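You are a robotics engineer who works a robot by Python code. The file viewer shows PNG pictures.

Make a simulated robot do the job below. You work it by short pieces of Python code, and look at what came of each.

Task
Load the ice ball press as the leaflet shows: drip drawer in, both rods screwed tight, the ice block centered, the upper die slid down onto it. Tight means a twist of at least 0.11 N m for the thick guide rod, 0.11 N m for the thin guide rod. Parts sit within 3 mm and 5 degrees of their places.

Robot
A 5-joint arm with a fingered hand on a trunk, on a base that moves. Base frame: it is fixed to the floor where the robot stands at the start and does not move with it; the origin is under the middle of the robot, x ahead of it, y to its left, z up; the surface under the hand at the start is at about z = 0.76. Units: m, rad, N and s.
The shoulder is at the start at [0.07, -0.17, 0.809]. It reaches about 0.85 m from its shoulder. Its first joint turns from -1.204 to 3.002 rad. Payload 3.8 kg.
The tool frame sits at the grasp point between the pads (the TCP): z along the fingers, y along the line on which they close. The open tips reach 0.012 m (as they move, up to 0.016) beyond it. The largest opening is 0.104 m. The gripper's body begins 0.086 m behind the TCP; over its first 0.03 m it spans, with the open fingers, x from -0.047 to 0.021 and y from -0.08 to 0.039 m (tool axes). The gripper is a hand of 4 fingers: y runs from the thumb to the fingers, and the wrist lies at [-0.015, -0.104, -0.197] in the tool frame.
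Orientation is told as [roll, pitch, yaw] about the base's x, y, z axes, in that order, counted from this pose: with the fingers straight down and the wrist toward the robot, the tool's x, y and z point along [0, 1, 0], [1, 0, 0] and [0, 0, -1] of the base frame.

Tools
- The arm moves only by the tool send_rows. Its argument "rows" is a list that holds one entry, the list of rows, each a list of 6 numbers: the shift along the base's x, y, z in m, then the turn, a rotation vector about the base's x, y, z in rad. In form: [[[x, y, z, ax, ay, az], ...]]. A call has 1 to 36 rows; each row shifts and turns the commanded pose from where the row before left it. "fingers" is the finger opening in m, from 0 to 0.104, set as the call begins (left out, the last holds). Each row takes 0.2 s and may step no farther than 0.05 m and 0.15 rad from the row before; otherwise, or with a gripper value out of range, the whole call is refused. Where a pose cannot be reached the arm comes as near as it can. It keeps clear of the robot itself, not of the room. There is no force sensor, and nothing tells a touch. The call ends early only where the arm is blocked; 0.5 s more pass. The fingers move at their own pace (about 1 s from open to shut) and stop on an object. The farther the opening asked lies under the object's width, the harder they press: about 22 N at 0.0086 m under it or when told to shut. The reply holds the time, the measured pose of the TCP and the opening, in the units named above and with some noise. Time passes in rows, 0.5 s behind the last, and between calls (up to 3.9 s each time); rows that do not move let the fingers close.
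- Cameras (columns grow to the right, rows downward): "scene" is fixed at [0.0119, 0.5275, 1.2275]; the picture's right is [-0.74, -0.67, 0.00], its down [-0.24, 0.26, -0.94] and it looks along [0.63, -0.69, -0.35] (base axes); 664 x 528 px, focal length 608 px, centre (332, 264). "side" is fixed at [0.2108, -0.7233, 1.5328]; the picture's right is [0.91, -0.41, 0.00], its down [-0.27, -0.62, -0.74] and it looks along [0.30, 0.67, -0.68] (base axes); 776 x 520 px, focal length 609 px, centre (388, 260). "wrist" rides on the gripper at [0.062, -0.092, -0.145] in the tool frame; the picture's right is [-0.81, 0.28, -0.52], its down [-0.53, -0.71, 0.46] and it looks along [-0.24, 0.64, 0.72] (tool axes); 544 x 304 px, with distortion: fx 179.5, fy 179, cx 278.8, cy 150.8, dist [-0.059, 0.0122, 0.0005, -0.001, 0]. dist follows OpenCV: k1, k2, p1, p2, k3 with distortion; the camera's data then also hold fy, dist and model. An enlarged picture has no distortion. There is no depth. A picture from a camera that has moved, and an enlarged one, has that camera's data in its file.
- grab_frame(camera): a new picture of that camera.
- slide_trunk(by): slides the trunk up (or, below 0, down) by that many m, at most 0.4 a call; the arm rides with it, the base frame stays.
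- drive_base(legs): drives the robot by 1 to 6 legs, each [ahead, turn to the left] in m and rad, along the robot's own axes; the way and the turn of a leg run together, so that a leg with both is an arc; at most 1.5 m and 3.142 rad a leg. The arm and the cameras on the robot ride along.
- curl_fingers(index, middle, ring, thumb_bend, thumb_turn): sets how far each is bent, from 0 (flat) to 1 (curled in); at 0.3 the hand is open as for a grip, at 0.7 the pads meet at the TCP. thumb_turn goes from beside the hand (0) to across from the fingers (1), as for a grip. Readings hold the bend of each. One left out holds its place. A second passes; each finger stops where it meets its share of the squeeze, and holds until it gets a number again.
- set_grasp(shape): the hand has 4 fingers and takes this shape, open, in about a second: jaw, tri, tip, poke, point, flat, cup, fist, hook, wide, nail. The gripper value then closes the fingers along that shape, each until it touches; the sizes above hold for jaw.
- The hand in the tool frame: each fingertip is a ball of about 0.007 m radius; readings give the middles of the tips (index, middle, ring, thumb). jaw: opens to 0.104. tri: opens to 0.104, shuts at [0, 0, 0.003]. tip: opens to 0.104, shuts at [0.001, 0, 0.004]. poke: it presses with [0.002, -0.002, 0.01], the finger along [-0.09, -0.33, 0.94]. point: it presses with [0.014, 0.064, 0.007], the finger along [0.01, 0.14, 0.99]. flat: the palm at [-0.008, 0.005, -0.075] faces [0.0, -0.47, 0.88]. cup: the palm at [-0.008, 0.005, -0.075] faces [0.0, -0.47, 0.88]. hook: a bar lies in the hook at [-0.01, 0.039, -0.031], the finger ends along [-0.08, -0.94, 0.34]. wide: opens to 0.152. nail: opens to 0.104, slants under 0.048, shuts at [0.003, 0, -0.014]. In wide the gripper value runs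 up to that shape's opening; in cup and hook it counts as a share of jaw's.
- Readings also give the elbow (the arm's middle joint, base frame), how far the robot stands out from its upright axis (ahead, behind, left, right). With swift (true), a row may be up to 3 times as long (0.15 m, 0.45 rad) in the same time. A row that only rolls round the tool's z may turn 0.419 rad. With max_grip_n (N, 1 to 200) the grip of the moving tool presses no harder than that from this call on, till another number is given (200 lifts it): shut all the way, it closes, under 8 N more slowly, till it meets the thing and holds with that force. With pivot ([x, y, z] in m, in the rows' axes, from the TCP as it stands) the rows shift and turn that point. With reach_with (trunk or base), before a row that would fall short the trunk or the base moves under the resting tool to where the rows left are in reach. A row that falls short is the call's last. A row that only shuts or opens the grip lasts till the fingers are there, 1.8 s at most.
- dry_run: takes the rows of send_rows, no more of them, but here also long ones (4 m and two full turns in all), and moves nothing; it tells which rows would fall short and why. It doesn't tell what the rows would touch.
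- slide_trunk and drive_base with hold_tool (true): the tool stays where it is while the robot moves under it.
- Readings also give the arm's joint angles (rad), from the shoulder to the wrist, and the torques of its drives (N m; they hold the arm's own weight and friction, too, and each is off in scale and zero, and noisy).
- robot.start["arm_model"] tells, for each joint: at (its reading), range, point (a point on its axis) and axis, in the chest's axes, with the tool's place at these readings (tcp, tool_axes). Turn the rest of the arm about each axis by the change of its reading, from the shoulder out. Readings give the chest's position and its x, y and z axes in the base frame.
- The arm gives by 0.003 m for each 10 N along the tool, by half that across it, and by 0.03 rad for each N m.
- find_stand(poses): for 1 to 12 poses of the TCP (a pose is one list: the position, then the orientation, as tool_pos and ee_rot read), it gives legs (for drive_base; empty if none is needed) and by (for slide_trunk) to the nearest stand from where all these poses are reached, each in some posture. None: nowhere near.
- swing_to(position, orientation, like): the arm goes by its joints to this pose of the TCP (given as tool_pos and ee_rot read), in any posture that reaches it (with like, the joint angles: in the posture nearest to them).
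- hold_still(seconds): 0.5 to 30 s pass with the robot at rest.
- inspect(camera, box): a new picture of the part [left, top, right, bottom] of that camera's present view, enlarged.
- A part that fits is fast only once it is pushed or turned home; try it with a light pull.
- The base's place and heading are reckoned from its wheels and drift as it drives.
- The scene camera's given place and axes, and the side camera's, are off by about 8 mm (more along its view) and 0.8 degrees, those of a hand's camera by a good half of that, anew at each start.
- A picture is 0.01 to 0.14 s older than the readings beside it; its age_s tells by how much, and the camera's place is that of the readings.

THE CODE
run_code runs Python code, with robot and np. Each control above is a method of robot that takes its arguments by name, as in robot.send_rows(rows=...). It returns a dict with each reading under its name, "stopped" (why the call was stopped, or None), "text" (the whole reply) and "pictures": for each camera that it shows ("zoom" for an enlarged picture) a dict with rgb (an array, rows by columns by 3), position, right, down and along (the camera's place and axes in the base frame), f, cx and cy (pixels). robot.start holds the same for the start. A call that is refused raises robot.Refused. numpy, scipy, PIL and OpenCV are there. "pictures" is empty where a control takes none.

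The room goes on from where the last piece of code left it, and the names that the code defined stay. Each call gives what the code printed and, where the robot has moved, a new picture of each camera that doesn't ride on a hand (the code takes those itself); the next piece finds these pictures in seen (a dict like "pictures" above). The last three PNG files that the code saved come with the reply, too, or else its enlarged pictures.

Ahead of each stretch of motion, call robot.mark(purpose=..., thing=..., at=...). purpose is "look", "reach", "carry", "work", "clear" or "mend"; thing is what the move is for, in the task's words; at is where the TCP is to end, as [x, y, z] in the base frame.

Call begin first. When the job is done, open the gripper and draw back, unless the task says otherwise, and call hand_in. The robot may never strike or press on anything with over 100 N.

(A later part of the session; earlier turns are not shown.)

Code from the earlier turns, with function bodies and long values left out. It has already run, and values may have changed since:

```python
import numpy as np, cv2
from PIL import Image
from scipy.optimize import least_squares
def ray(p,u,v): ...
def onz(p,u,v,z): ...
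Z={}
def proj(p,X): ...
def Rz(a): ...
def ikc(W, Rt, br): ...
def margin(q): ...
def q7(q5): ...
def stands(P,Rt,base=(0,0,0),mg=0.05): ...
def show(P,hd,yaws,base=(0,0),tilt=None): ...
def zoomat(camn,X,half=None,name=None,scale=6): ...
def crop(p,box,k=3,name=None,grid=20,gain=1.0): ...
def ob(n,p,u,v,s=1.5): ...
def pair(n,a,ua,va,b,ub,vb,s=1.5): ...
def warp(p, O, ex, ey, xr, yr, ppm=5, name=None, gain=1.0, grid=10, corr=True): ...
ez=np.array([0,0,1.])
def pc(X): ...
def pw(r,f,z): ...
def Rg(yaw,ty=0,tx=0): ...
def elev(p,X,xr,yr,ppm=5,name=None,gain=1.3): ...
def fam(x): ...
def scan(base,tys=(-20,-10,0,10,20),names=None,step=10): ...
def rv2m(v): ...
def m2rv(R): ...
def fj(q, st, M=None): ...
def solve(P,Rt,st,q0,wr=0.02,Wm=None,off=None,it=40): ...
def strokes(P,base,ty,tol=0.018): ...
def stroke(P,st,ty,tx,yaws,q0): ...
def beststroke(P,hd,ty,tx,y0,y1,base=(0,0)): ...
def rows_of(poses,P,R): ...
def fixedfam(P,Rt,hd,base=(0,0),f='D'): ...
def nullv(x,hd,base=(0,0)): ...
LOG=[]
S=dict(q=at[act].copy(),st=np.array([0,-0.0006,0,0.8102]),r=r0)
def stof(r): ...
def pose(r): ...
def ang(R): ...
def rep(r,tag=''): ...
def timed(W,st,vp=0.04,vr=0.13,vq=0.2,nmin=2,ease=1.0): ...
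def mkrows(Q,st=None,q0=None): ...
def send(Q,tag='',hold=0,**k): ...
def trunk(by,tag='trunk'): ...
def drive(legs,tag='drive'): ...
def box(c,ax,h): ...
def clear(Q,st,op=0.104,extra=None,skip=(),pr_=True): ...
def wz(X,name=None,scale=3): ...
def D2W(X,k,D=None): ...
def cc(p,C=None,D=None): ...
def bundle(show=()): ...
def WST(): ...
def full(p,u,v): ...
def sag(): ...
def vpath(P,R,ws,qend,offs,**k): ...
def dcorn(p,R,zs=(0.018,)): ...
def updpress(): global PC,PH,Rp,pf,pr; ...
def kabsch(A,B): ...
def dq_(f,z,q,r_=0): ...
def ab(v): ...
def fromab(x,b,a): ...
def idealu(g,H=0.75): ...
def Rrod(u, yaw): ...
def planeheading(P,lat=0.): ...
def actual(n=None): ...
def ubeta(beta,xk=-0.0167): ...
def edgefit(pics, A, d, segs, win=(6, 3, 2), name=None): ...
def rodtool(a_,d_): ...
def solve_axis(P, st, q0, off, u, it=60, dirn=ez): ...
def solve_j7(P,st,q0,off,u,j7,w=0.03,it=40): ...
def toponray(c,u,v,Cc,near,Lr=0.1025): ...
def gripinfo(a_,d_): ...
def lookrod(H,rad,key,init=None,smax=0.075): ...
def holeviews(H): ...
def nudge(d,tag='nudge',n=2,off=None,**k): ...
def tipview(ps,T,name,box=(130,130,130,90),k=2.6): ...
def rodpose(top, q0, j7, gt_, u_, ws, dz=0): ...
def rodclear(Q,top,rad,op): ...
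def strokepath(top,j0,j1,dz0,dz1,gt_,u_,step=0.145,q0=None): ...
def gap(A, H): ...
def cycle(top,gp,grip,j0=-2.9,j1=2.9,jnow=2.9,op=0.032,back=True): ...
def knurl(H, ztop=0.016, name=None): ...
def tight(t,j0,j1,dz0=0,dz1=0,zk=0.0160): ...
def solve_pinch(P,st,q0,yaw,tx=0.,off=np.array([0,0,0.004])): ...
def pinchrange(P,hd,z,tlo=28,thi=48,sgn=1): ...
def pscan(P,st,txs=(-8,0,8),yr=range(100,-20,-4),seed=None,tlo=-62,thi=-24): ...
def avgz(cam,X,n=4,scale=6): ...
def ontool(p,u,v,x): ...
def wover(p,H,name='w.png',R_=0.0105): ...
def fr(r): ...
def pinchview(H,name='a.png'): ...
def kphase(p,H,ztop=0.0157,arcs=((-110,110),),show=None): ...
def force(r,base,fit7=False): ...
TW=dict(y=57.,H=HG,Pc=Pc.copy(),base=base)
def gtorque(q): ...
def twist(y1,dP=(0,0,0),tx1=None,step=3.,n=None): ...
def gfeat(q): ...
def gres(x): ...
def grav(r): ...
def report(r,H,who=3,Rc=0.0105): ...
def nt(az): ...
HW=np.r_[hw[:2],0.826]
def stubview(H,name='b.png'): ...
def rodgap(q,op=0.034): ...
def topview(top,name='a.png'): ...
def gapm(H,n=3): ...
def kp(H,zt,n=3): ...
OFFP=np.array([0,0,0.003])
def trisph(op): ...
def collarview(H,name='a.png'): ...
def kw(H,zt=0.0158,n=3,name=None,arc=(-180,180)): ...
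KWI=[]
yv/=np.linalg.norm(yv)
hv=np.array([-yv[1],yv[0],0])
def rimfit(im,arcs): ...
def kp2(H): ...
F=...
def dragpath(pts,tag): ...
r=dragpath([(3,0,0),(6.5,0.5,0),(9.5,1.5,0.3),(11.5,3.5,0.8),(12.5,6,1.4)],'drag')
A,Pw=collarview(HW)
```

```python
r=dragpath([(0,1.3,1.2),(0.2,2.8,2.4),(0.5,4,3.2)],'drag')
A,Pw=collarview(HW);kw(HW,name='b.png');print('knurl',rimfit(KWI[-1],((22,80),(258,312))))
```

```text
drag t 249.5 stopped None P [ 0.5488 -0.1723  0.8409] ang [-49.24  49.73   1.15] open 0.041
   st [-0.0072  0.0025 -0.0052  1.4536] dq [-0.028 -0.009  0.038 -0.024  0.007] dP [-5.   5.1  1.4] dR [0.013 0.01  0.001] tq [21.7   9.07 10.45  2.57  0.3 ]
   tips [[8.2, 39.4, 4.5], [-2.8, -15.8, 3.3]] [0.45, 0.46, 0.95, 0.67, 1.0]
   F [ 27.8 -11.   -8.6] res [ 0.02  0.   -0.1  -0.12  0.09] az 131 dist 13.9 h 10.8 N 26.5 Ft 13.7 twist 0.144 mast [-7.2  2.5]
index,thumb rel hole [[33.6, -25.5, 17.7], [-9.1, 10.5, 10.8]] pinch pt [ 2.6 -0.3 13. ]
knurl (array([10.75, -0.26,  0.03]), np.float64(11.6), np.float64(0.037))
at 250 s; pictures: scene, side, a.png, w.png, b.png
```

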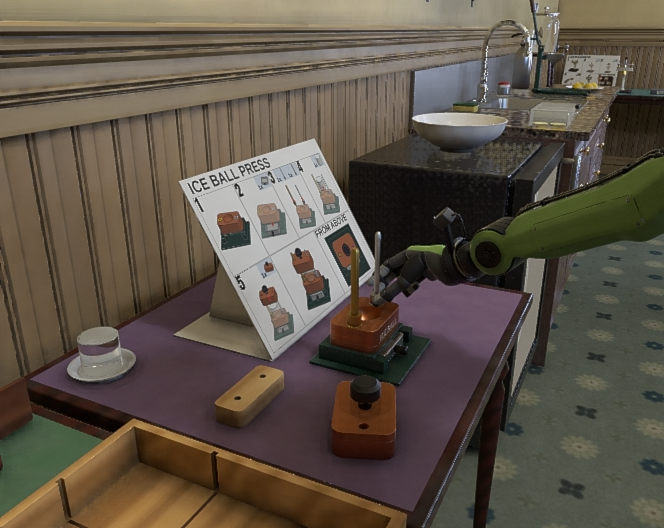

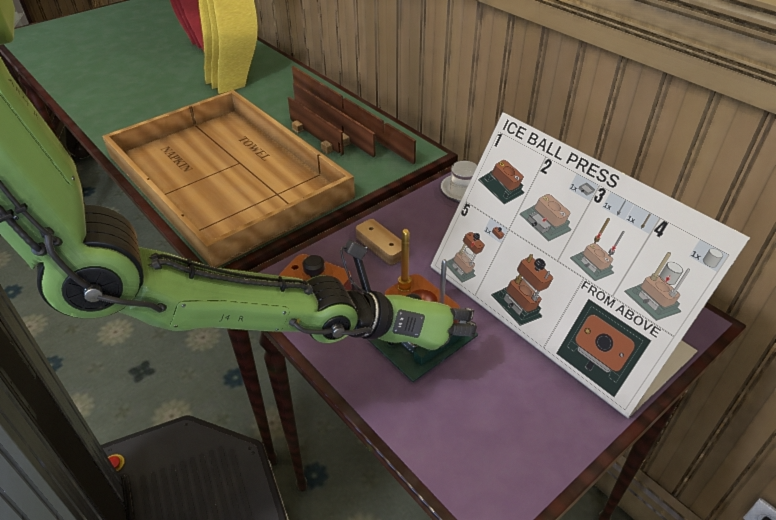

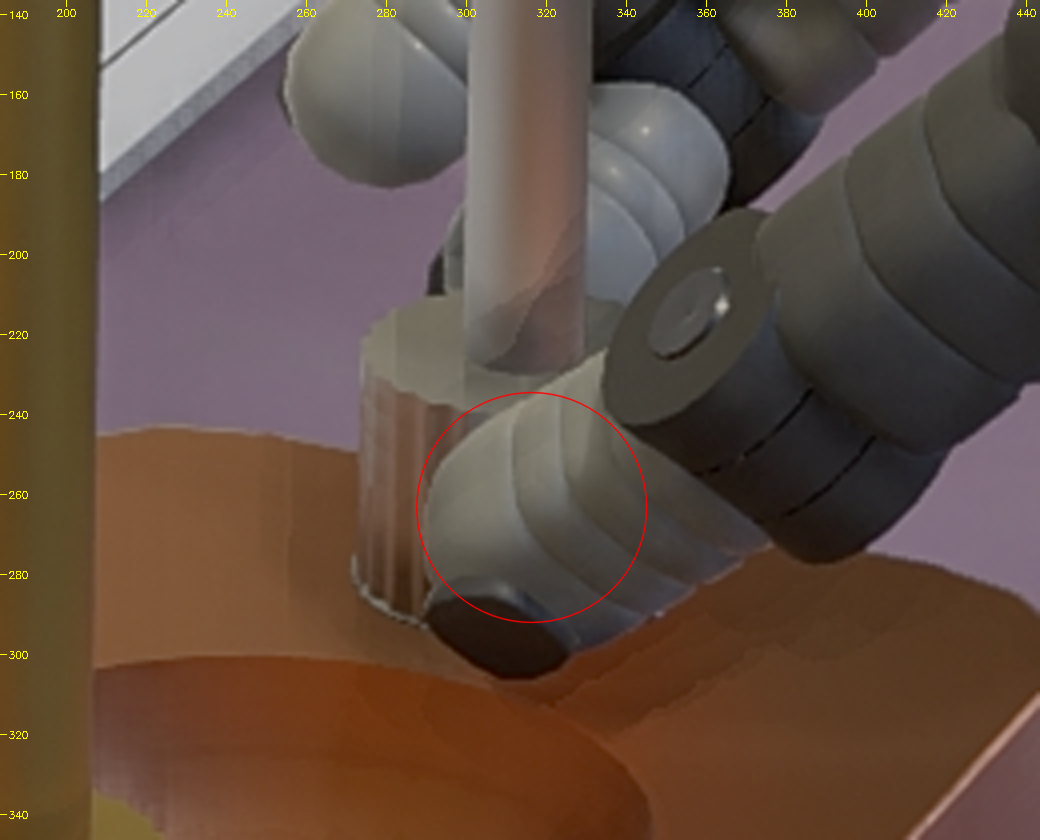

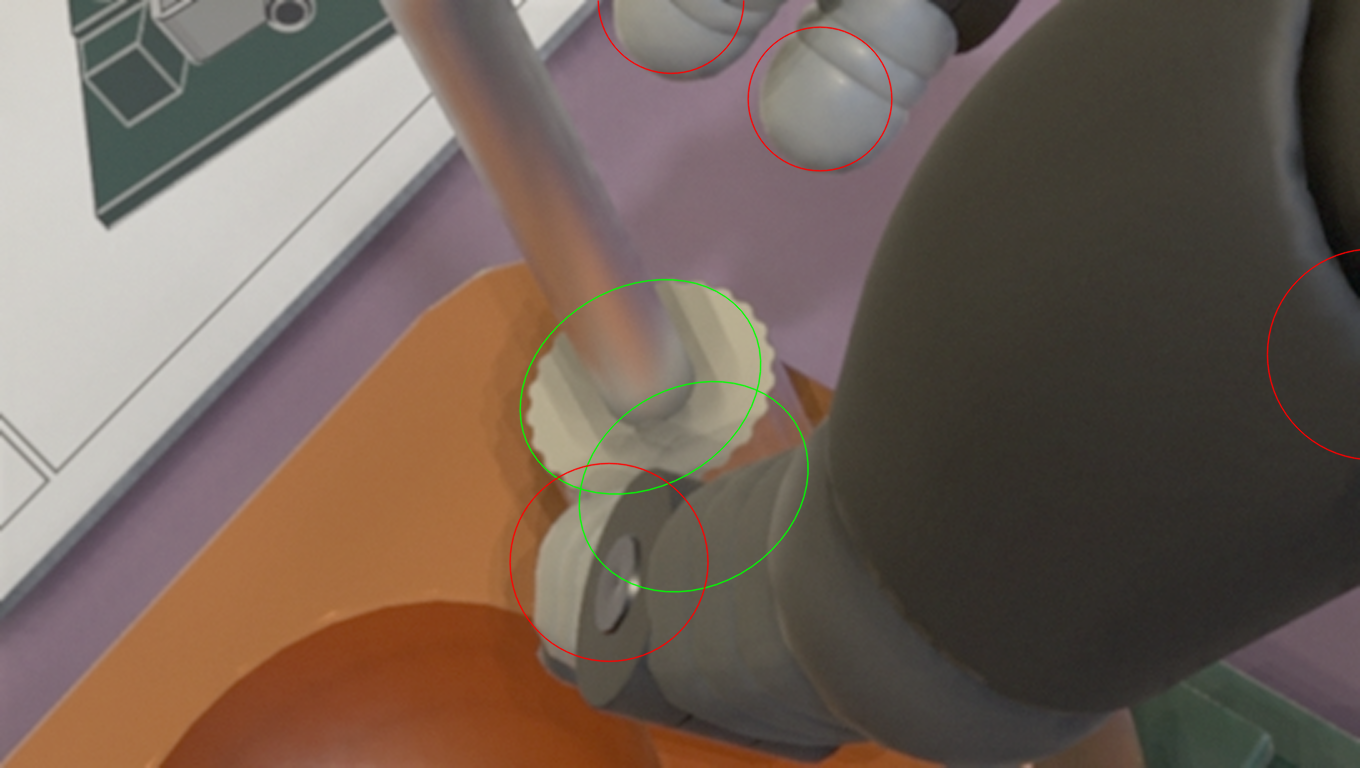

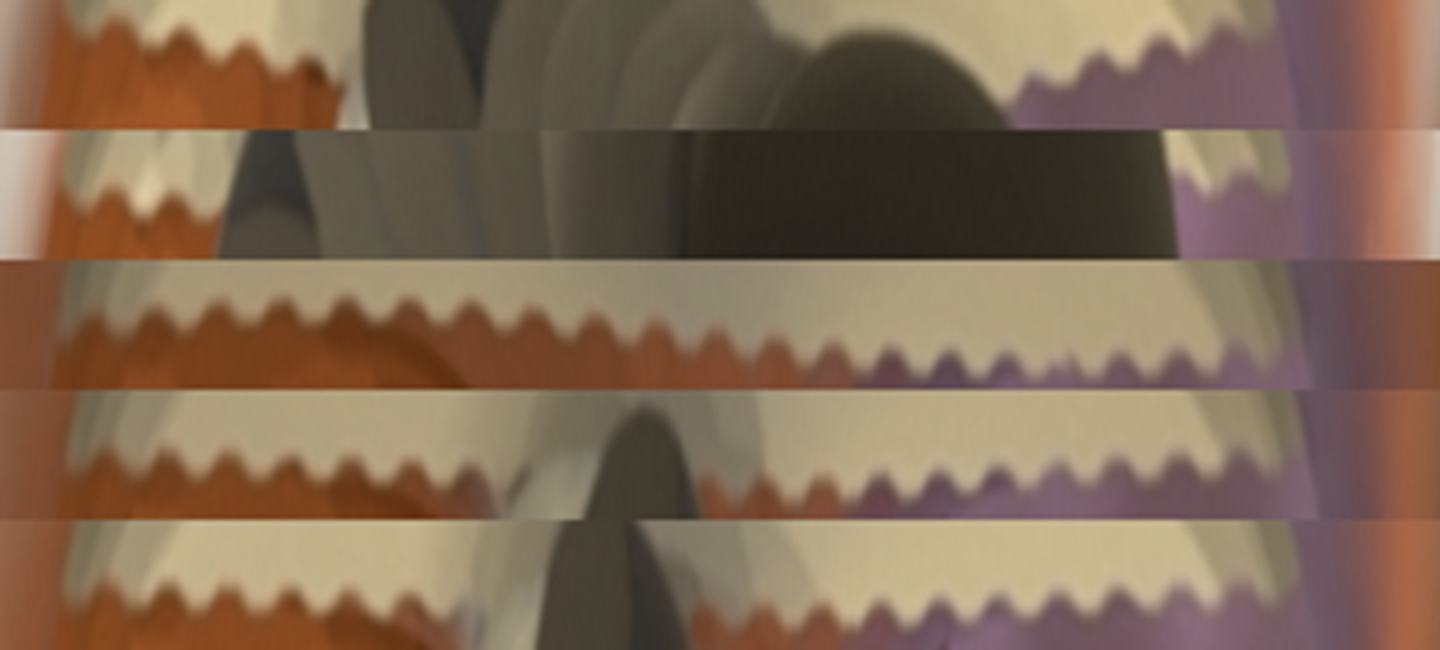

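```python
r=dragpath([(0.7,1.3,1.0),(1.5,2.8,2.0),(2.2,4,2.8)],'drag')
A,Pw=collarview(HW);kw(HW,name='b.png');print('knurl',rimfit(KWI[-1],((22,78),(262,312))))
```

```text
drag t 250.4 stopped None P [ 0.5534 -0.1709  0.8421] ang [-49.37  49.55   1.32] open 0.0433
   st [-0.0073  0.0023 -0.005   1.4536] dq [-0.028 -0.009  0.039 -0.028  0.006] dP [-4.8  5.6 -0.2] dR [ 0.012  0.014 -0.   ] tq [23.12  9.3  11.05  3.13  0.34]
   tips [[8.2, 39.4, 4.5], [-6.3, -18.6, 3.9]] [0.45, 0.46, 0.95, 0.66, 1.0]
   F [ 28.6 -11.4  -7.1] res [-0.02  0.01  0.18 -0.26  0.12] az 121 dist 15.0 h 9.1 N 24.6 Ft 18.6 twist 0.195 mast [-7.3  2.3]
index,thumb rel hole [[38.2, -24.1, 18.8], [-7.8, 12.8, 9.1]] pinch pt [ 7.2  1.1 14.2]
knurl (array([10.6 , -0.57,  0.29]), np.float64(12.1), np.float64(0.037))
at 250 s; pictures: scene, side, a.png, w.png, b.png
```

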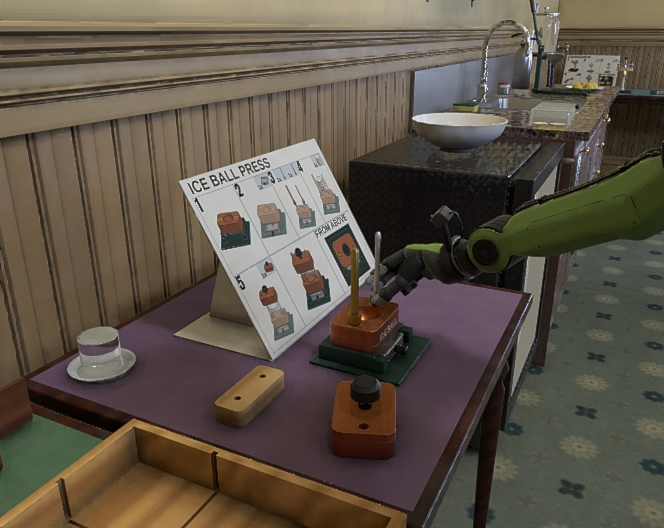

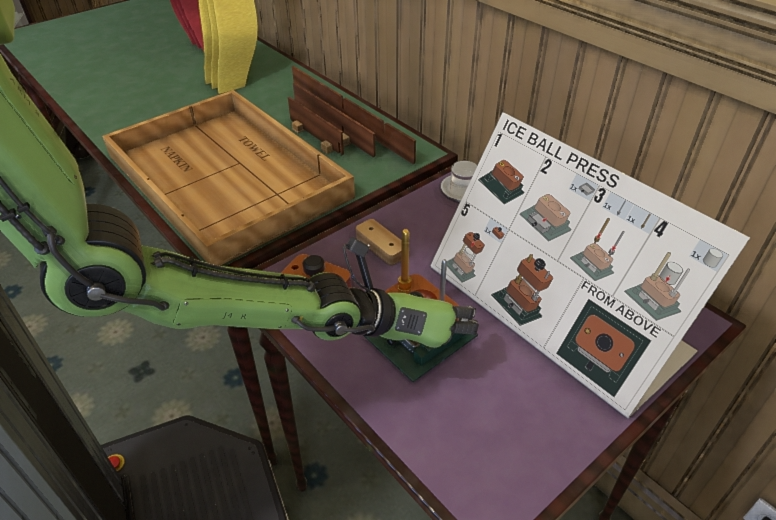

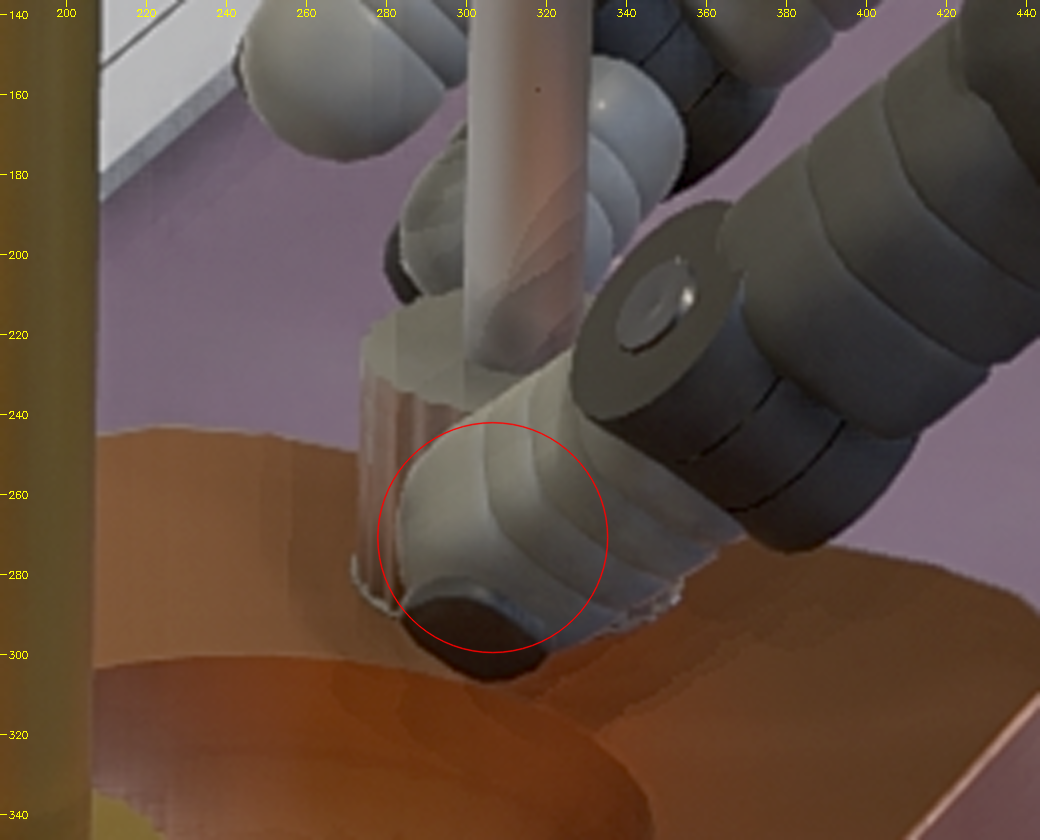

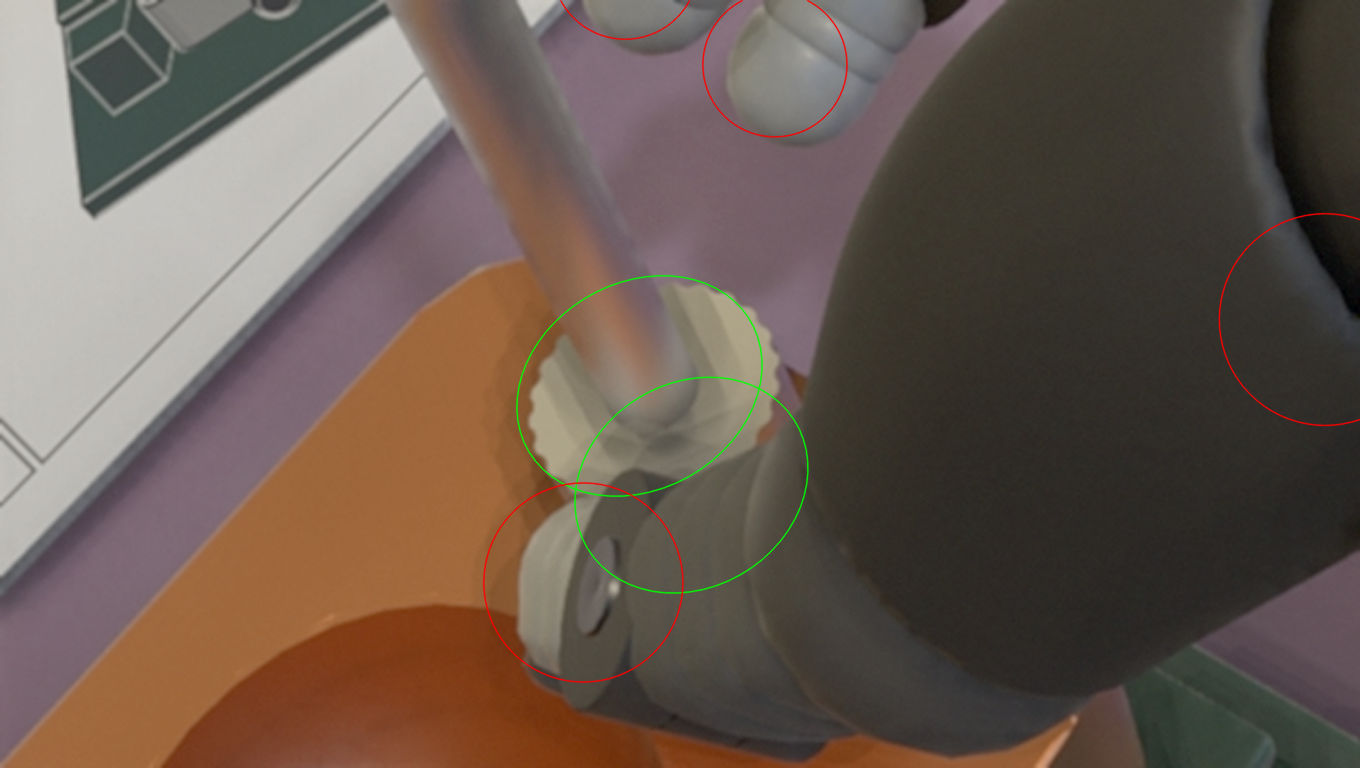

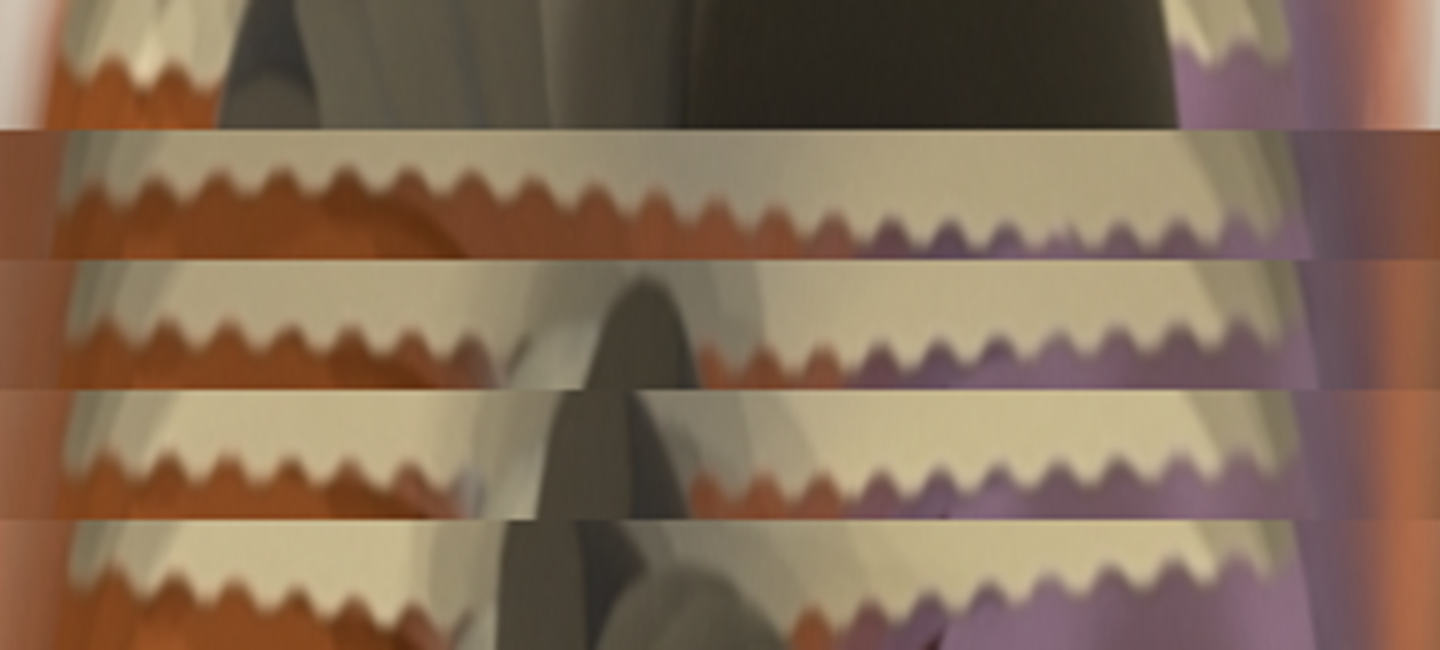

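```python
r=dragpath([(1,0.7,1.6),(2,1.4,3.2),(2.6,2,4.2)],'drag')
A,Pw=collarview(HW);kw(HW,name='b.png');print('knurl',rimfit(KWI[-1],((22,72),(266,312))))
```

```text
drag t 251.2 stopped None P [ 0.5549 -0.1711  0.845 ] ang [-49.74  49.38   1.67] open 0.0461
   st [-0.0063  0.0026 -0.0049  1.4535] dq [-0.026 -0.009  0.027 -0.023  0.005] dP [-7.5  5.6 -1.4] dR [ 0.013  0.019 -0.001] tq [24.5  11.04 12.18  3.8   0.44]
   tips [[8.2, 39.4, 4.5], [-7.1, -20.7, 4.0]] [0.45, 0.46, 0.95, 0.65, 1.0]
   F [ 27.8 -14.   -3.3] res [-0.03  0.01  0.35 -0.32  0.13] az 120 dist 16.1 h 11.4 N 26.0 Ft 17.1 twist 0.18 mast [-6.3  2.6]
index,thumb rel hole [[39.7, -24.4, 21.5], [-8.0, 13.9, 11.4]] pinch pt [ 8.6  0.9 17. ]
knurl (array([10.56, -0.79,  0.17]), np.float64(0.4), np.float64(0.036))
at 251 s; pictures: scene, side, a.png, w.png, b.png
```

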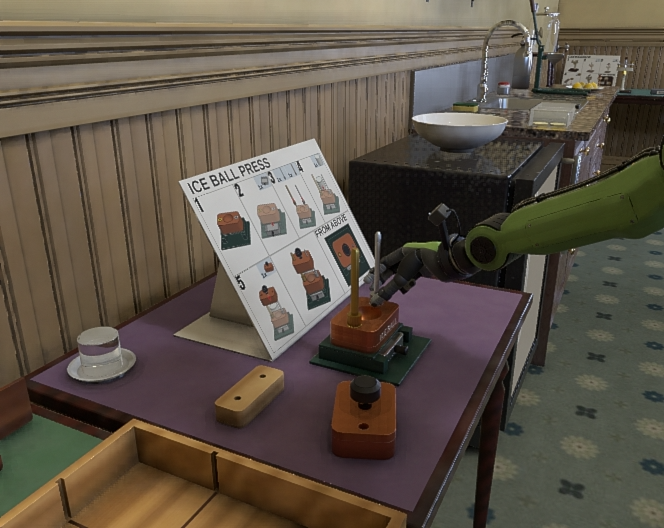

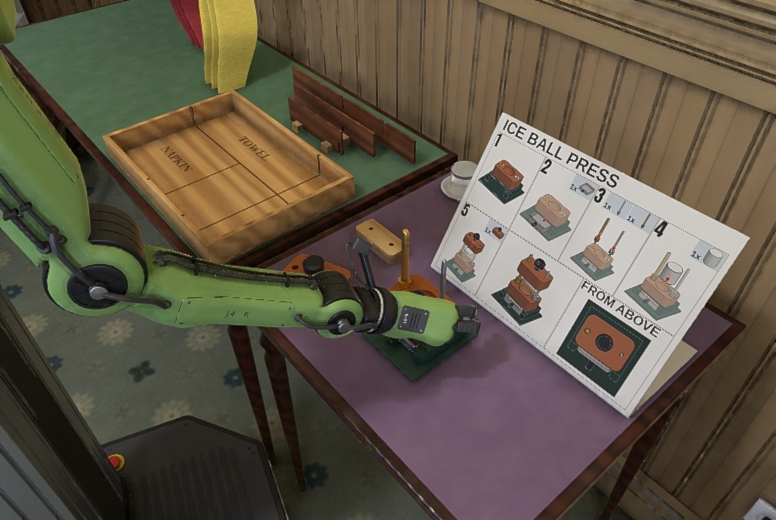

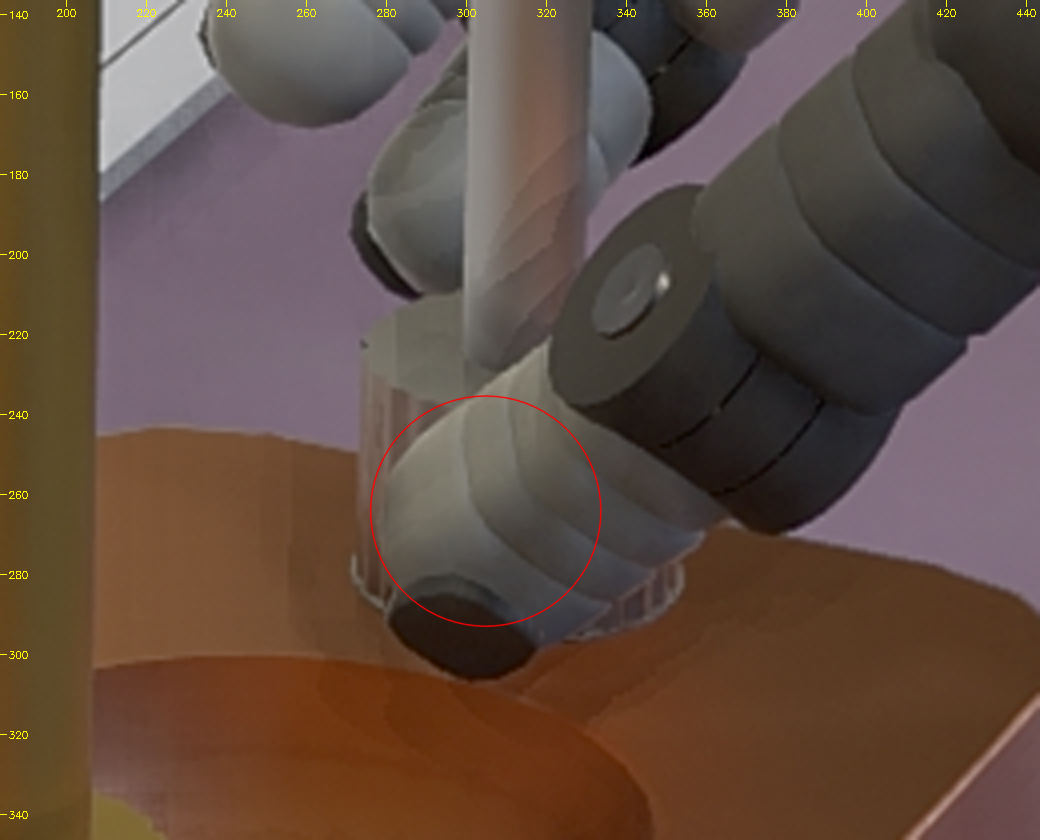

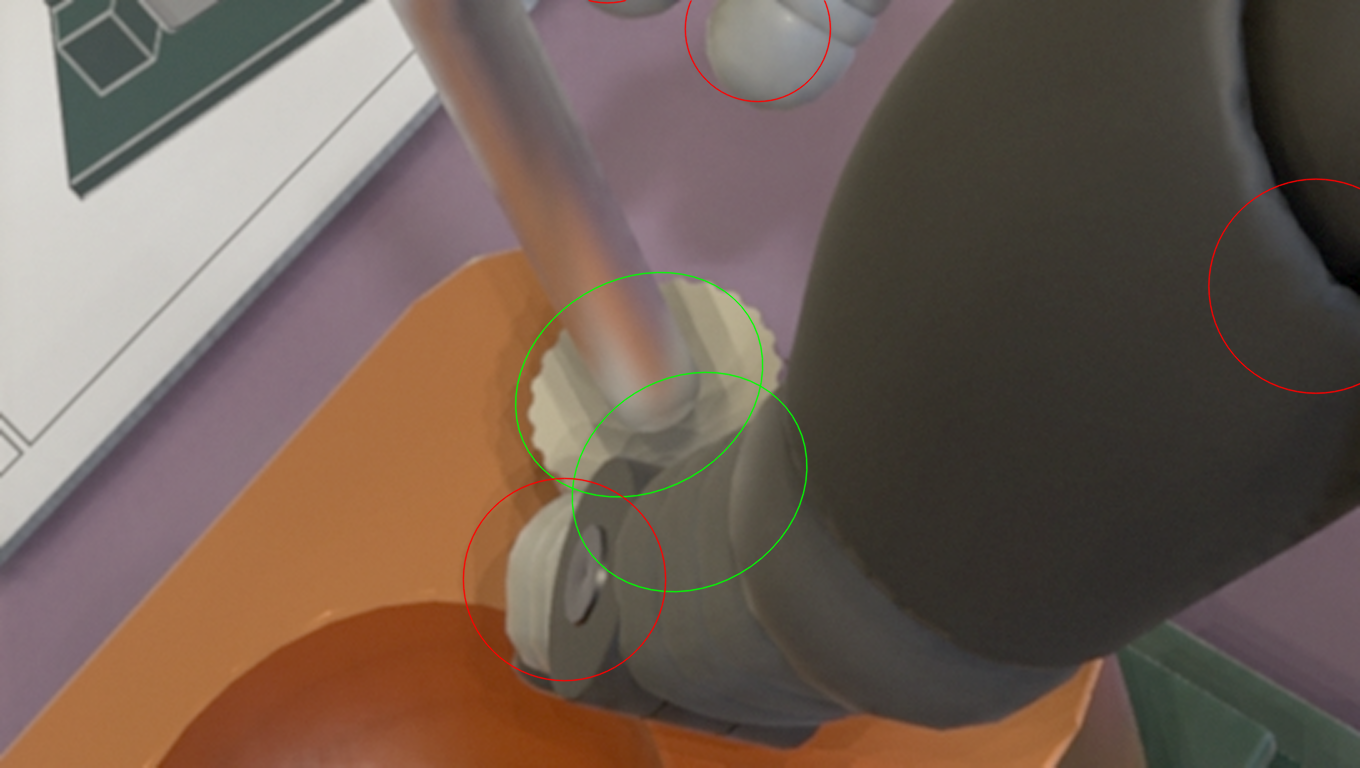

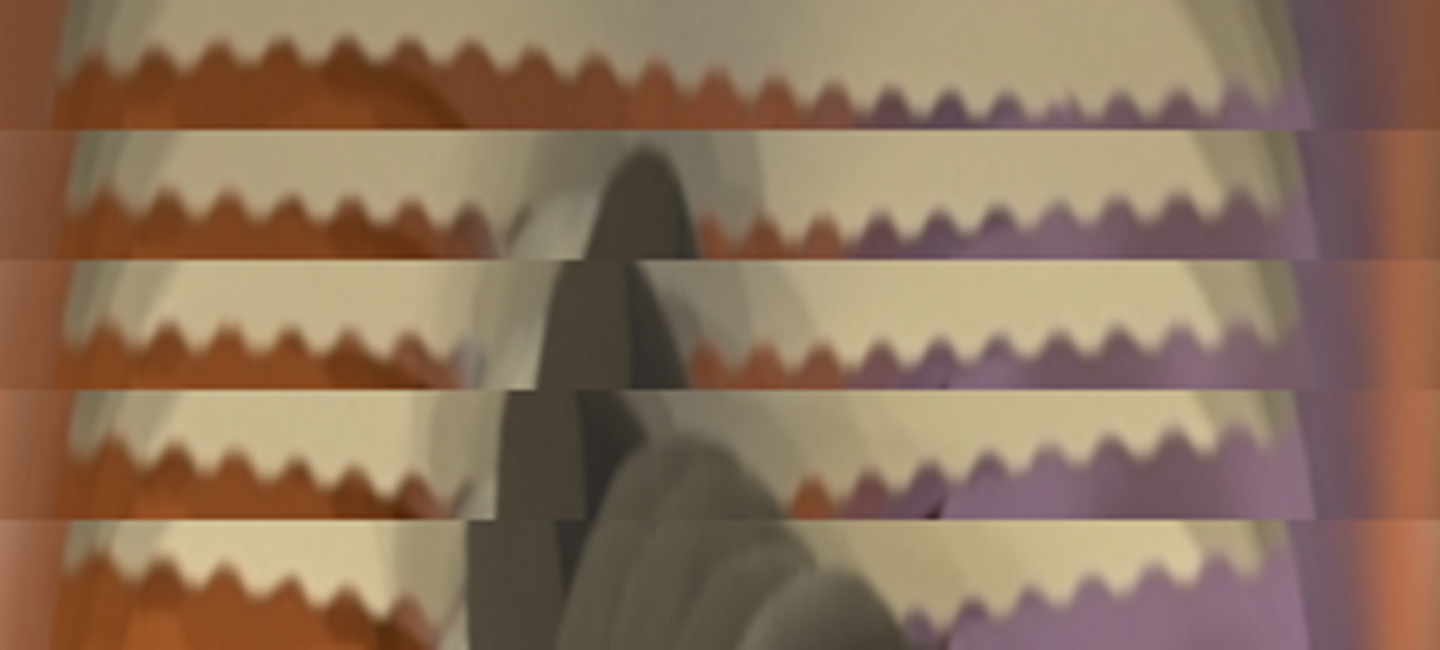

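```python
robot.mark(purpose='clear',thing='thin guide rod',at=[0.555,-0.172,0.97])
r=robot.curl_fingers(thumb_bend=0.42);rep(r,'thumb off');fr(r);report(r,HW)
kw(HW);print('knurl',rimfit(KWI[-1],((22,75),(262,312))))
IC=np.array([0.787,0.174,0.79])
A=avgz('scene',IC,n=4);B=avgz('side',IC,n=4);Z['iceA']=A;Z['iceB']=B;o=[]
for p in(A,B):
    u,v=proj(cc(p),IC)[0].astype(int);l=max(0,u-220);t=max(0,v-200)
    o.append(crop({'rgb':(255*(p['rgb']/255.)**0.8).astype(np.uint8)},(l,t,l+440,t+400),2))
Image.fromarray(np.hstack(o)).save('a.png')
p=robot.grab_frame(camera='side')['pictures']['side'];p['cam']='side';Z['sidefull']=p
Image.fromarray(crop({'rgb':(255*(p['rgb']/255.)**0.6).astype(np.uint8)},(0,260,400,520),3)).save('b.png')
```

```text
thumb off t 252.5 stopped None P [ 0.5708 -0.1794  0.8484] ang [-48.51  50.19  -0.18] open 0.0698
   st [-0.001  -0.0021 -0.0052  1.455 ] dq [0.    0.    0.004 0.001 0.007] dP [3.1 2.2 0.5] dR [ 0.007 -0.006 -0.004] tq [9.01 1.91 6.07 0.87 0.09]
   tips [[8.2, 39.4, 4.5], [-0.6, -45.0, 4.4]] [0.45, 0.46, 0.95, 0.4, 1.0]
   F [-0.3  0.2 -0.4] res [-0.03  0.    0.15 -0.05  0.01] az 100 dist 27.2 h 19.0 N -0.3 Ft -0.2 twist -0.002 mast [-1.  -2.1]
knurl (array([ 9.74,  0.65, -0.66]), np.float64(9.0), np.float64(0.307))
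at 252 s; pictures: scene, side, a.png, b.png
```

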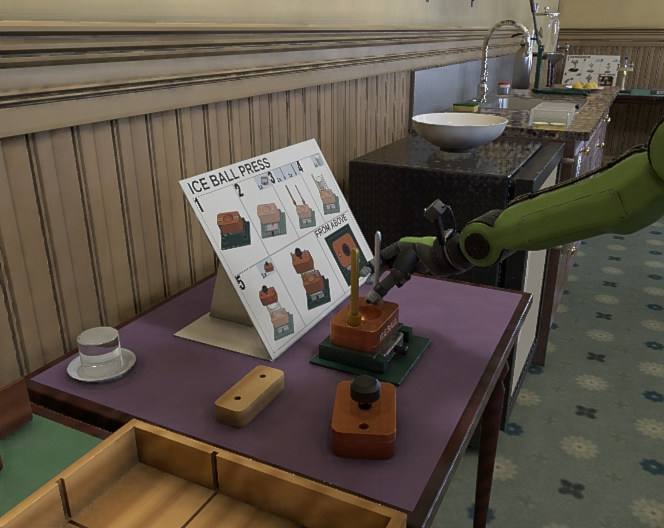

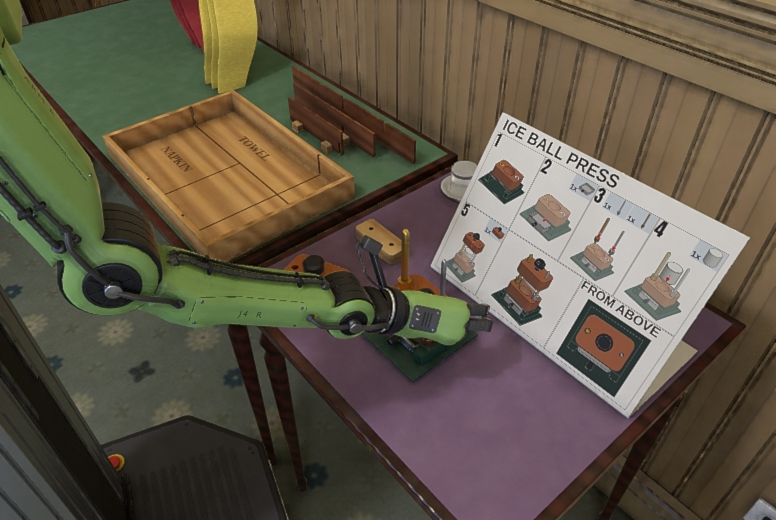

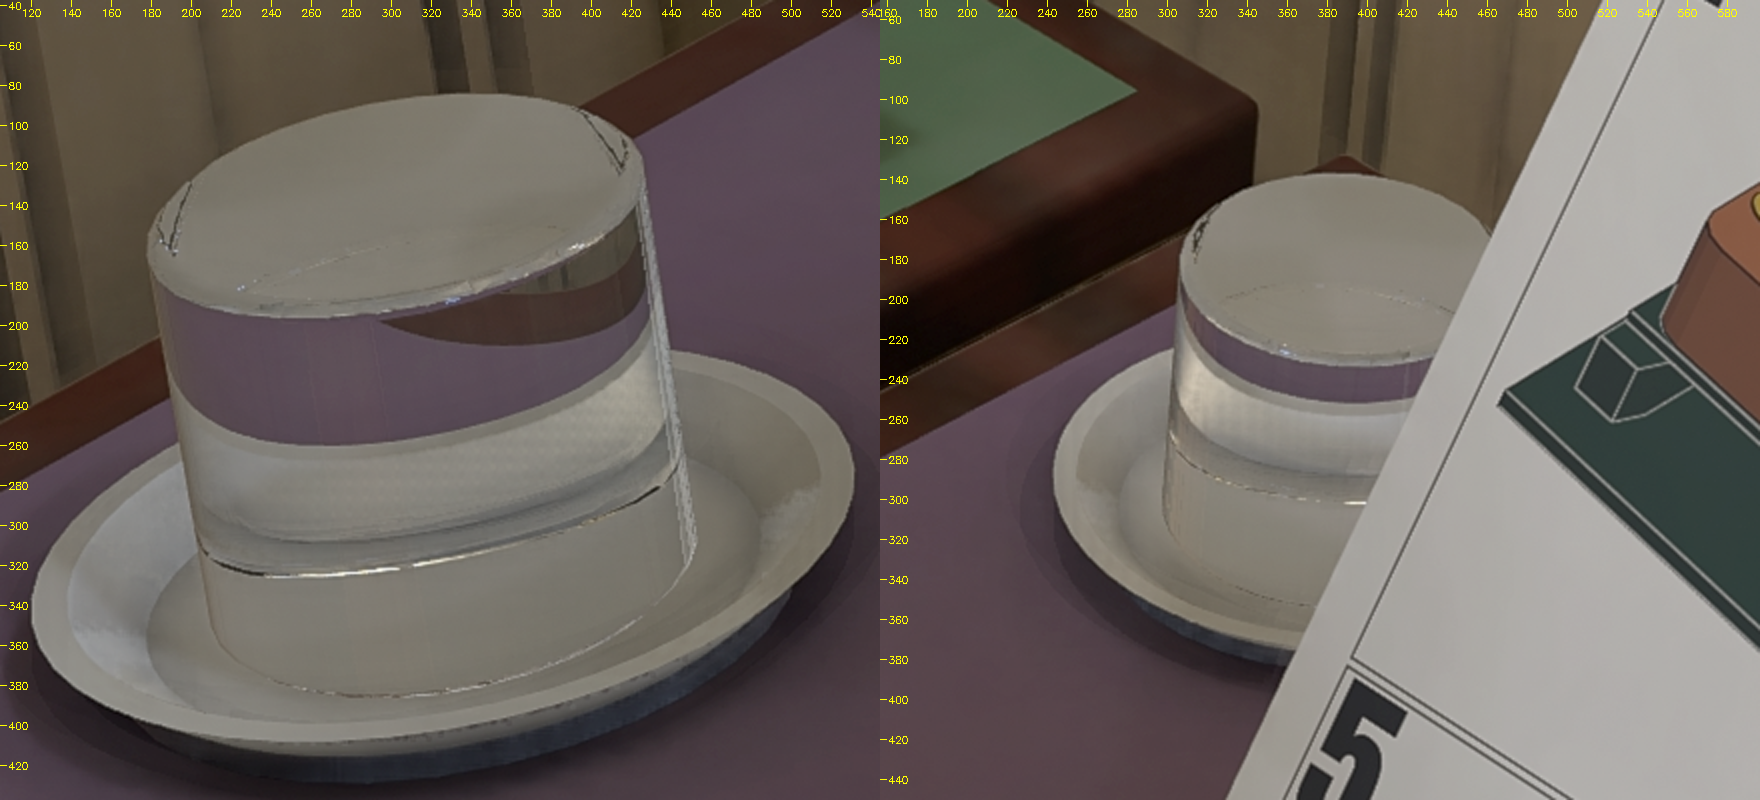

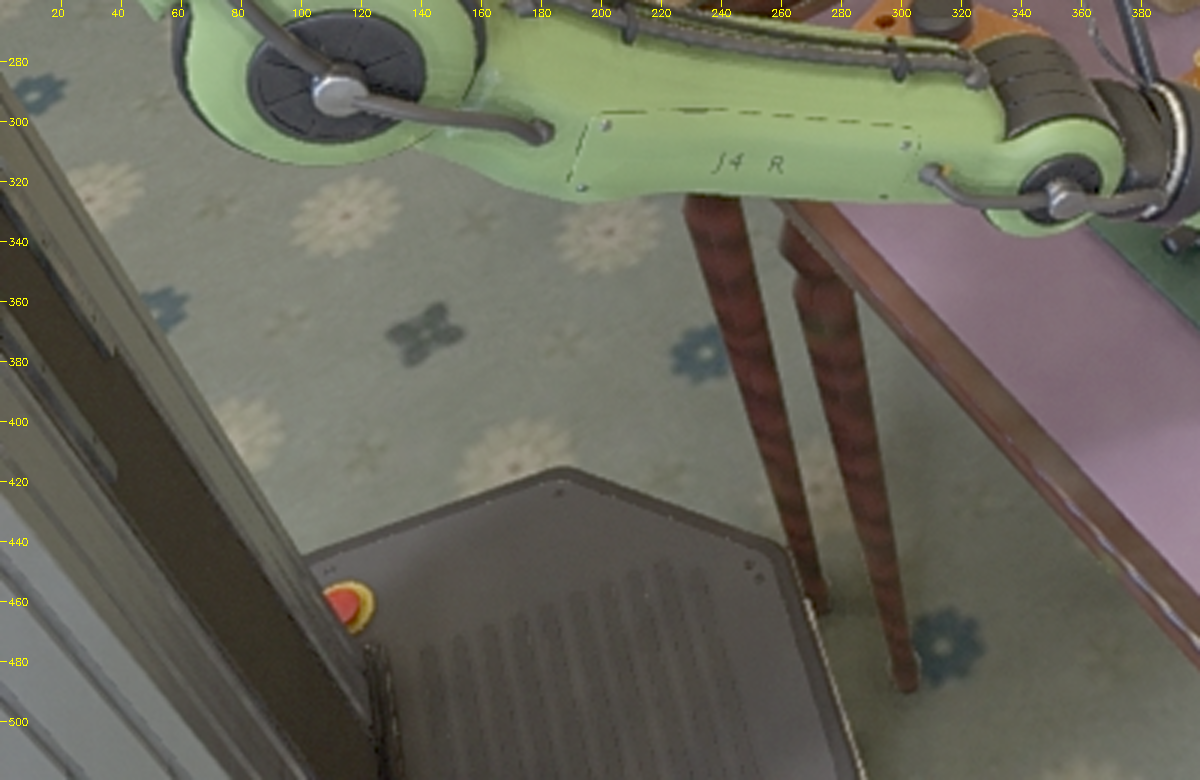

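```python
c=cc(Z['sidefull'])
print('legs',onz(c,302,488,0),onz(c,273,461,0))
for z in(0.15,0.2,0.25,0.3):print(z,[onz(c,u,v,z)[:2].round(3).tolist() for u,v in((100,445),(187,415),(260,442),(288,520))])
print(robot.start.get('stands out'),[ (t,r_['stands out']) for t,r_,_ in LOG[:3]])
cA,cB=cc(Z['iceA']),cc(Z['iceB'])
ptsA_top=[(178,160),(200,127),(260,96),(330,84),(385,88),(420,110),(427,130)];ptsA_side=[(185,210),(200,310),(437,200),(449,290)];ptsA_bot=[(290,386),(340,382),(400,360),(240,378)]
ptsB_top=[(330,153),(385,137),(440,150)];ptsB_side=[(304,220),(299,290)]
th=np.linspace(0,2*np.pi,720)
def circd(c,C,rad,z,uv):
    P=proj(c,np.c_[C[0]+rad*np.cos(th),C[1]+rad*np.sin(th),z+0*th]);d=np.linalg.norm(P-uv,axis=1);i=d.argmin();n=P[i]-P.mean(0);return d[i]*np.sign((np.array(uv)-P[i])@n)
def sided(c,C,rad,uv):
    o,d=ray(c,*uv);n=np.array([-d[1],d[0]]);n/=np.linalg.norm(n);return (abs((C[:2]-o[:2])@n)-rad)*3500
def fice(x):
    C=x[:2];return [circd(cA,C,x[2]-0.0005,x[3]-0.0005,p) for p in ptsA_top]+[circd(cB,C,x[2]-0.0005,x[3]-0.0005,p) for p in ptsB_top]+[sided(cA,C,x[2],p) for p in ptsA_side]+[sided(cB,C,x[2],p) for p in ptsB_side]+[circd(cA,C,x[2]-0.001,x[4],p) for p in ptsA_bot]
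s=least_squares(fice,[0.787,0.174,0.028,0.817,0.763],x_scale=0.001,diff_step=1e-4);print(s.x,np.round(s.fun,1));ICE=s.x.copy()
uz=np.array([0,0,-1.])
for fw in(0,0.03,0.06,0.1):
    hd=0.42;b=fw*np.array([np.cos(hd),np.sin(hd)]);hd=planeheading(np.r_[ICE[:2]-b,0])
    for z in(1.0,1.1,1.2,1.3):
        q,ep,et=solve_axis(np.r_[ICE[:2],0.805],np.r_[b,hd,z],[0.8,0.0,0.8,-1.2,0.],np.zeros(3),uz);print(fw,round(hd,3),z,q.round(2),(1000*ep).round(1),round(et,1))
```

```text
legs [0.3159 0.0779 0.    ] [0.2678 0.1847 0.    ]
0.15 [[-0.124, 0.319], [0.093, 0.317], [0.247, 0.16], [0.253, -0.061]]
0.2 [[-0.112, 0.282], [0.098, 0.279], [0.246, 0.128], [0.251, -0.085]]
0.25 [[-0.1, 0.244], [0.102, 0.242], [0.245, 0.097], [0.25, -0.108]]
0.3 [[-0.087, 0.206], [0.107, 0.204], [0.244, 0.065], [0.249, -0.132]]
[0.671, 0.272, 0.309, 0.309] [('trunk', [0.671, 0.272, 0.309, 0.309]), ('trunk', [0.671, 0.272, 0.309, 0.309]), ('drive', [0.671, 0.272, 0.309, 0.309])]
[0.7901 0.1745 0.0288 0.8173 0.7642] [-0.4 -1.5  1.1  1.1  0.9 -1.7  4.  -1.1  2.2  0.8 -0.9  0.9 -1.3 -2.1  0.4 -0.2  0.2  1.  -1.1  0.2]
0 0.428 1.0 [ 1.33  0.02  0.54 -1.22  0.01] [-0. -0. -0.] 0.0
0 0.428 1.1 [ 1.26  0.02  0.33 -0.95  0.01] [-0. -0.  0.] 0.0
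0 0.428 1.2 [ 1.17  0.02  0.2  -0.73  0.01] [-21.5  -8.4   3.5] 0.5
0 0.428 1.3 [ 1.04  0.01  0.2  -0.66  0.01] [-59.9 -21.9  25.5] 3.9
0.03 0.429 1.0 [ 1.16  0.02  0.91 -1.42  0.01] [-0. -0. -0.] 0.0
0.03 0.429 1.1 [ 1.03  0.02  0.83 -1.21  0.02] [-0. -0.  0.] 0.0
0.03 0.429 1.2 [ 1.02  0.02  0.49 -0.87  0.02] [-0. -0.  0.] 0.0
0.03 0.429 1.3 [ 1.01  0.02  0.21 -0.6   0.01] [-30.  -11.1  15.5] 1.5
0.06 0.429 1.0 [ 1.06  0.02  1.15 -1.56  0.02] [ 0. -0. -0.] 0.0
0.06 0.429 1.1 [ 0.9   0.02  1.09 -1.35  0.02] [-0. -0.  0.] 0.0
0.06 0.429 1.2 [ 0.83  0.02  0.87 -1.06  0.02] [-0. -0.  0.] 0.0
0.06 0.429 1.3 [ 1.03  0.02  0.1  -0.49  0.02] [-4.8 -1.9  2.8] 0.0
0.1 0.43 1.0 [ 0.95  0.03  1.4  -1.7   0.03] [-0. -0.  0.] 0.0
0.1 0.43 1.1 [ 0.78  0.02  1.35 -1.48  0.03] [ 0. -0.  0.] 0.0
0.1 0.43 1.2 [ 0.67  0.02  1.17 -1.2   0.03] [-0. -0.  0.] 0.0
0.1 0.43 1.3 [ 0.68  0.02  0.81 -0.85  0.03] [-0. -0. -0.] 0.0
at 252 s; pictures: none, as the robot has not moved
```

```python
ws=WST();IC=np.r_[ICE[:2],ICE[3]-0.0135]
uI=np.array([-np.sin(np.radians(4)),0,-np.cos(np.radians(4))])     # up, in tool axes: hand leans 4 deg to +x
gI=np.array([0,0.0,0.0]);zpick=1.085
best=None
for hd in np.arange(0.40,0.46,0.004):
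    q,ep,et=solve_axis(IC,np.array([0,0,hd,zpick]),[1.26,0.02,0.4,-1.0,-0.1],gI,uI)
    if best is None or abs(q[1])<abs(best[1][1]):best=(hd,q,ep,et)
hdi,qi=best[:2];print(best,ang(fj(qi,(0,0,hdi,zpick))[1]))
p0,R0_,_,_=fj(S['q'],ws);print(p0)
stI=np.array([ws[0],ws[1],hdi,ws[3]]);Pe=np.array([0.575,-0.1695+0.0,0.985])@Rz(ws[2]).T
qe,ep,et=solve_axis(Pe,ws,[0.15,0.0,1.6,-1.1,-0.1],gI,uI);print(qe,ang(fj(qe,ws)[1]))
W=[S['q']];q0=S['q'].copy()
for s in np.linspace(0,1,21)[1:]:
    a=np.clip((s-0.35)/0.65,0,1);a=a*a*(3-2*a);b=1-(1-s)**1.5
    qq=q0+(qe-q0)*a;R=fj(qq,ws)[1] if a>0 else R0_
    P=p0+(Pe-p0)*np.array([s,s,b]);qq,_,_=solve(P,R,ws,W[-1]);W.append(qq)
W[-1]=qe;Q=timed(np.array(W),ws,vp=0.03,vr=0.14);print(len(Q))
for q in Q:p,R,_,_=fj(q,ws);o=clear([q],ws,op=0.088,pr_=False);print(q.round(2),ang(R),p.round(3),o['thin'][::2],o['thick'][::2],o['leaf'][::2])
sts=np.array([[ws[0],ws[1],h,ws[3]] for h in np.linspace(ws[2],hdi,14)]);clear([qe]*14,sts,op=0.088)
Pe2=fj(qe,stI)[0];st2=stI.copy();st2[3]=zpick+0.985-IC[2]
qe2=solve_axis(Pe2,st2,[0.5,0,1.8,-1.7,-0.1],gI,uI)[0];print(st2,qe2)
clear([qe2+(qi-qe2)*s for s in np.linspace(0,1,10)],st2,op=0.088);clear([qi],np.array([0,0,hdi,zpick]),op=0.088)
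```

```text
(np.float64(0.41600000000000004), array([ 1.3017,  0.0012,  0.2965, -0.9495, -0.1148]), array([-0., -0.,  0.]), np.float64(0.0)) [29.02 -4.   -0.  ]
[ 0.5681 -0.181   0.8469]
[ 0.2733  0.0186  1.5691 -1.1939 -0.0856] [ 3.27 -4.   -0.  ]
14
[ 0.11  0.07  1.01 -0.09  1.18] [-48.23  49.7   -0.3 ] [ 0.568 -0.181  0.856] (0.017, 17) (0.035, 15) (0.091, 0)
[ 0.08  0.07  1.13 -0.18  1.18] [-48.22  49.7   -0.28] [ 0.569 -0.18   0.875] (0.016, 17) (0.034, 15) (0.1, 0)
[ 0.04  0.08  1.28 -0.3   1.18] [-48.22  49.71  -0.27] [ 0.57  -0.179  0.904] (0.016, 17) (0.033, 15) (0.113, 0)
[ 0.03  0.08  1.41 -0.44  1.11] [-44.41  46.16  -2.58] [ 0.571 -0.177  0.928] (0.016, 17) (0.033, 15) (0.123, 0)
[ 0.04  0.08  1.48 -0.55  0.98] [-38.61  39.82  -5.38] [ 0.571 -0.177  0.939] (0.02, 16) (0.036, 15) (0.126, 0)
[ 0.06  0.07  1.52 -0.65  0.85] [-33.44  33.48  -7.04] [ 0.571 -0.176  0.946] (0.019, 15) (0.039, 15) (0.127, 0)
[ 0.08  0.07  1.55 -0.75  0.72] [-28.59  27.23  -7.79] [ 0.572 -0.176  0.953] (0.017, 15) (0.042, 15) (0.127, 0)
[ 0.11  0.06  1.57 -0.83  0.58] [-23.82  21.17  -7.82] [ 0.572 -0.176  0.958] (0.016, 15) (0.047, 15) (0.127, 0)
[ 0.14  0.05  1.58 -0.91  0.45] [-18.97  15.35  -7.24] [ 0.572 -0.175  0.964] (0.016, 15) (0.052, 15) (0.126, 0)
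[ 0.17  0.05  1.58 -0.99  0.32] [-13.92   9.87  -6.11] [ 0.572 -0.175  0.968] (0.019, 15) (0.058, 15) (0.125, 0)
[ 0.21  0.04  1.58 -1.06  0.18] [-8.56  4.77 -4.53] [ 0.573 -0.175  0.974] (0.023, 15) (0.065, 15) (0.125, 0)
[ 0.24  0.03  1.58 -1.13  0.05] [-2.85  0.11 -2.46] [ 0.573 -0.174  0.979] (0.029, 15) (0.072, 15) (0.124, 1)
[ 0.26  0.02  1.57 -1.17 -0.04] [ 1.17 -2.71 -0.86] [ 0.573 -0.174  0.982] (0.033, 15) (0.077, 15) (0.124, 1)
[ 0.27  0.02  1.57 -1.19 -0.09] [ 3.27 -4.   -0.  ] [ 0.574 -0.173  0.985] (0.035, 15) (0.08, 15) (0.124, 1)
{'leaf': (0.063, 9, 6), 'thick': (0.032, 5, 15), 'thin': (0.034, 1, 15)}
[-0.0004 -0.0009  0.416   1.2662] [ 0.5203  0.0223  1.9141 -1.786  -0.0832]
{'leaf': (0.075, 2, 11), 'wall': (0.065, 9, 6)}
{'table': (0.032, 0, 0), 'leaf': (0.044, 0, 22), 'thick': (0.071, 0, 24), 'ice': (0.007, 0, 15), 'wall': (0.064, 0, 6)}
at 252 s; pictures: none, as the robot has not moved
```

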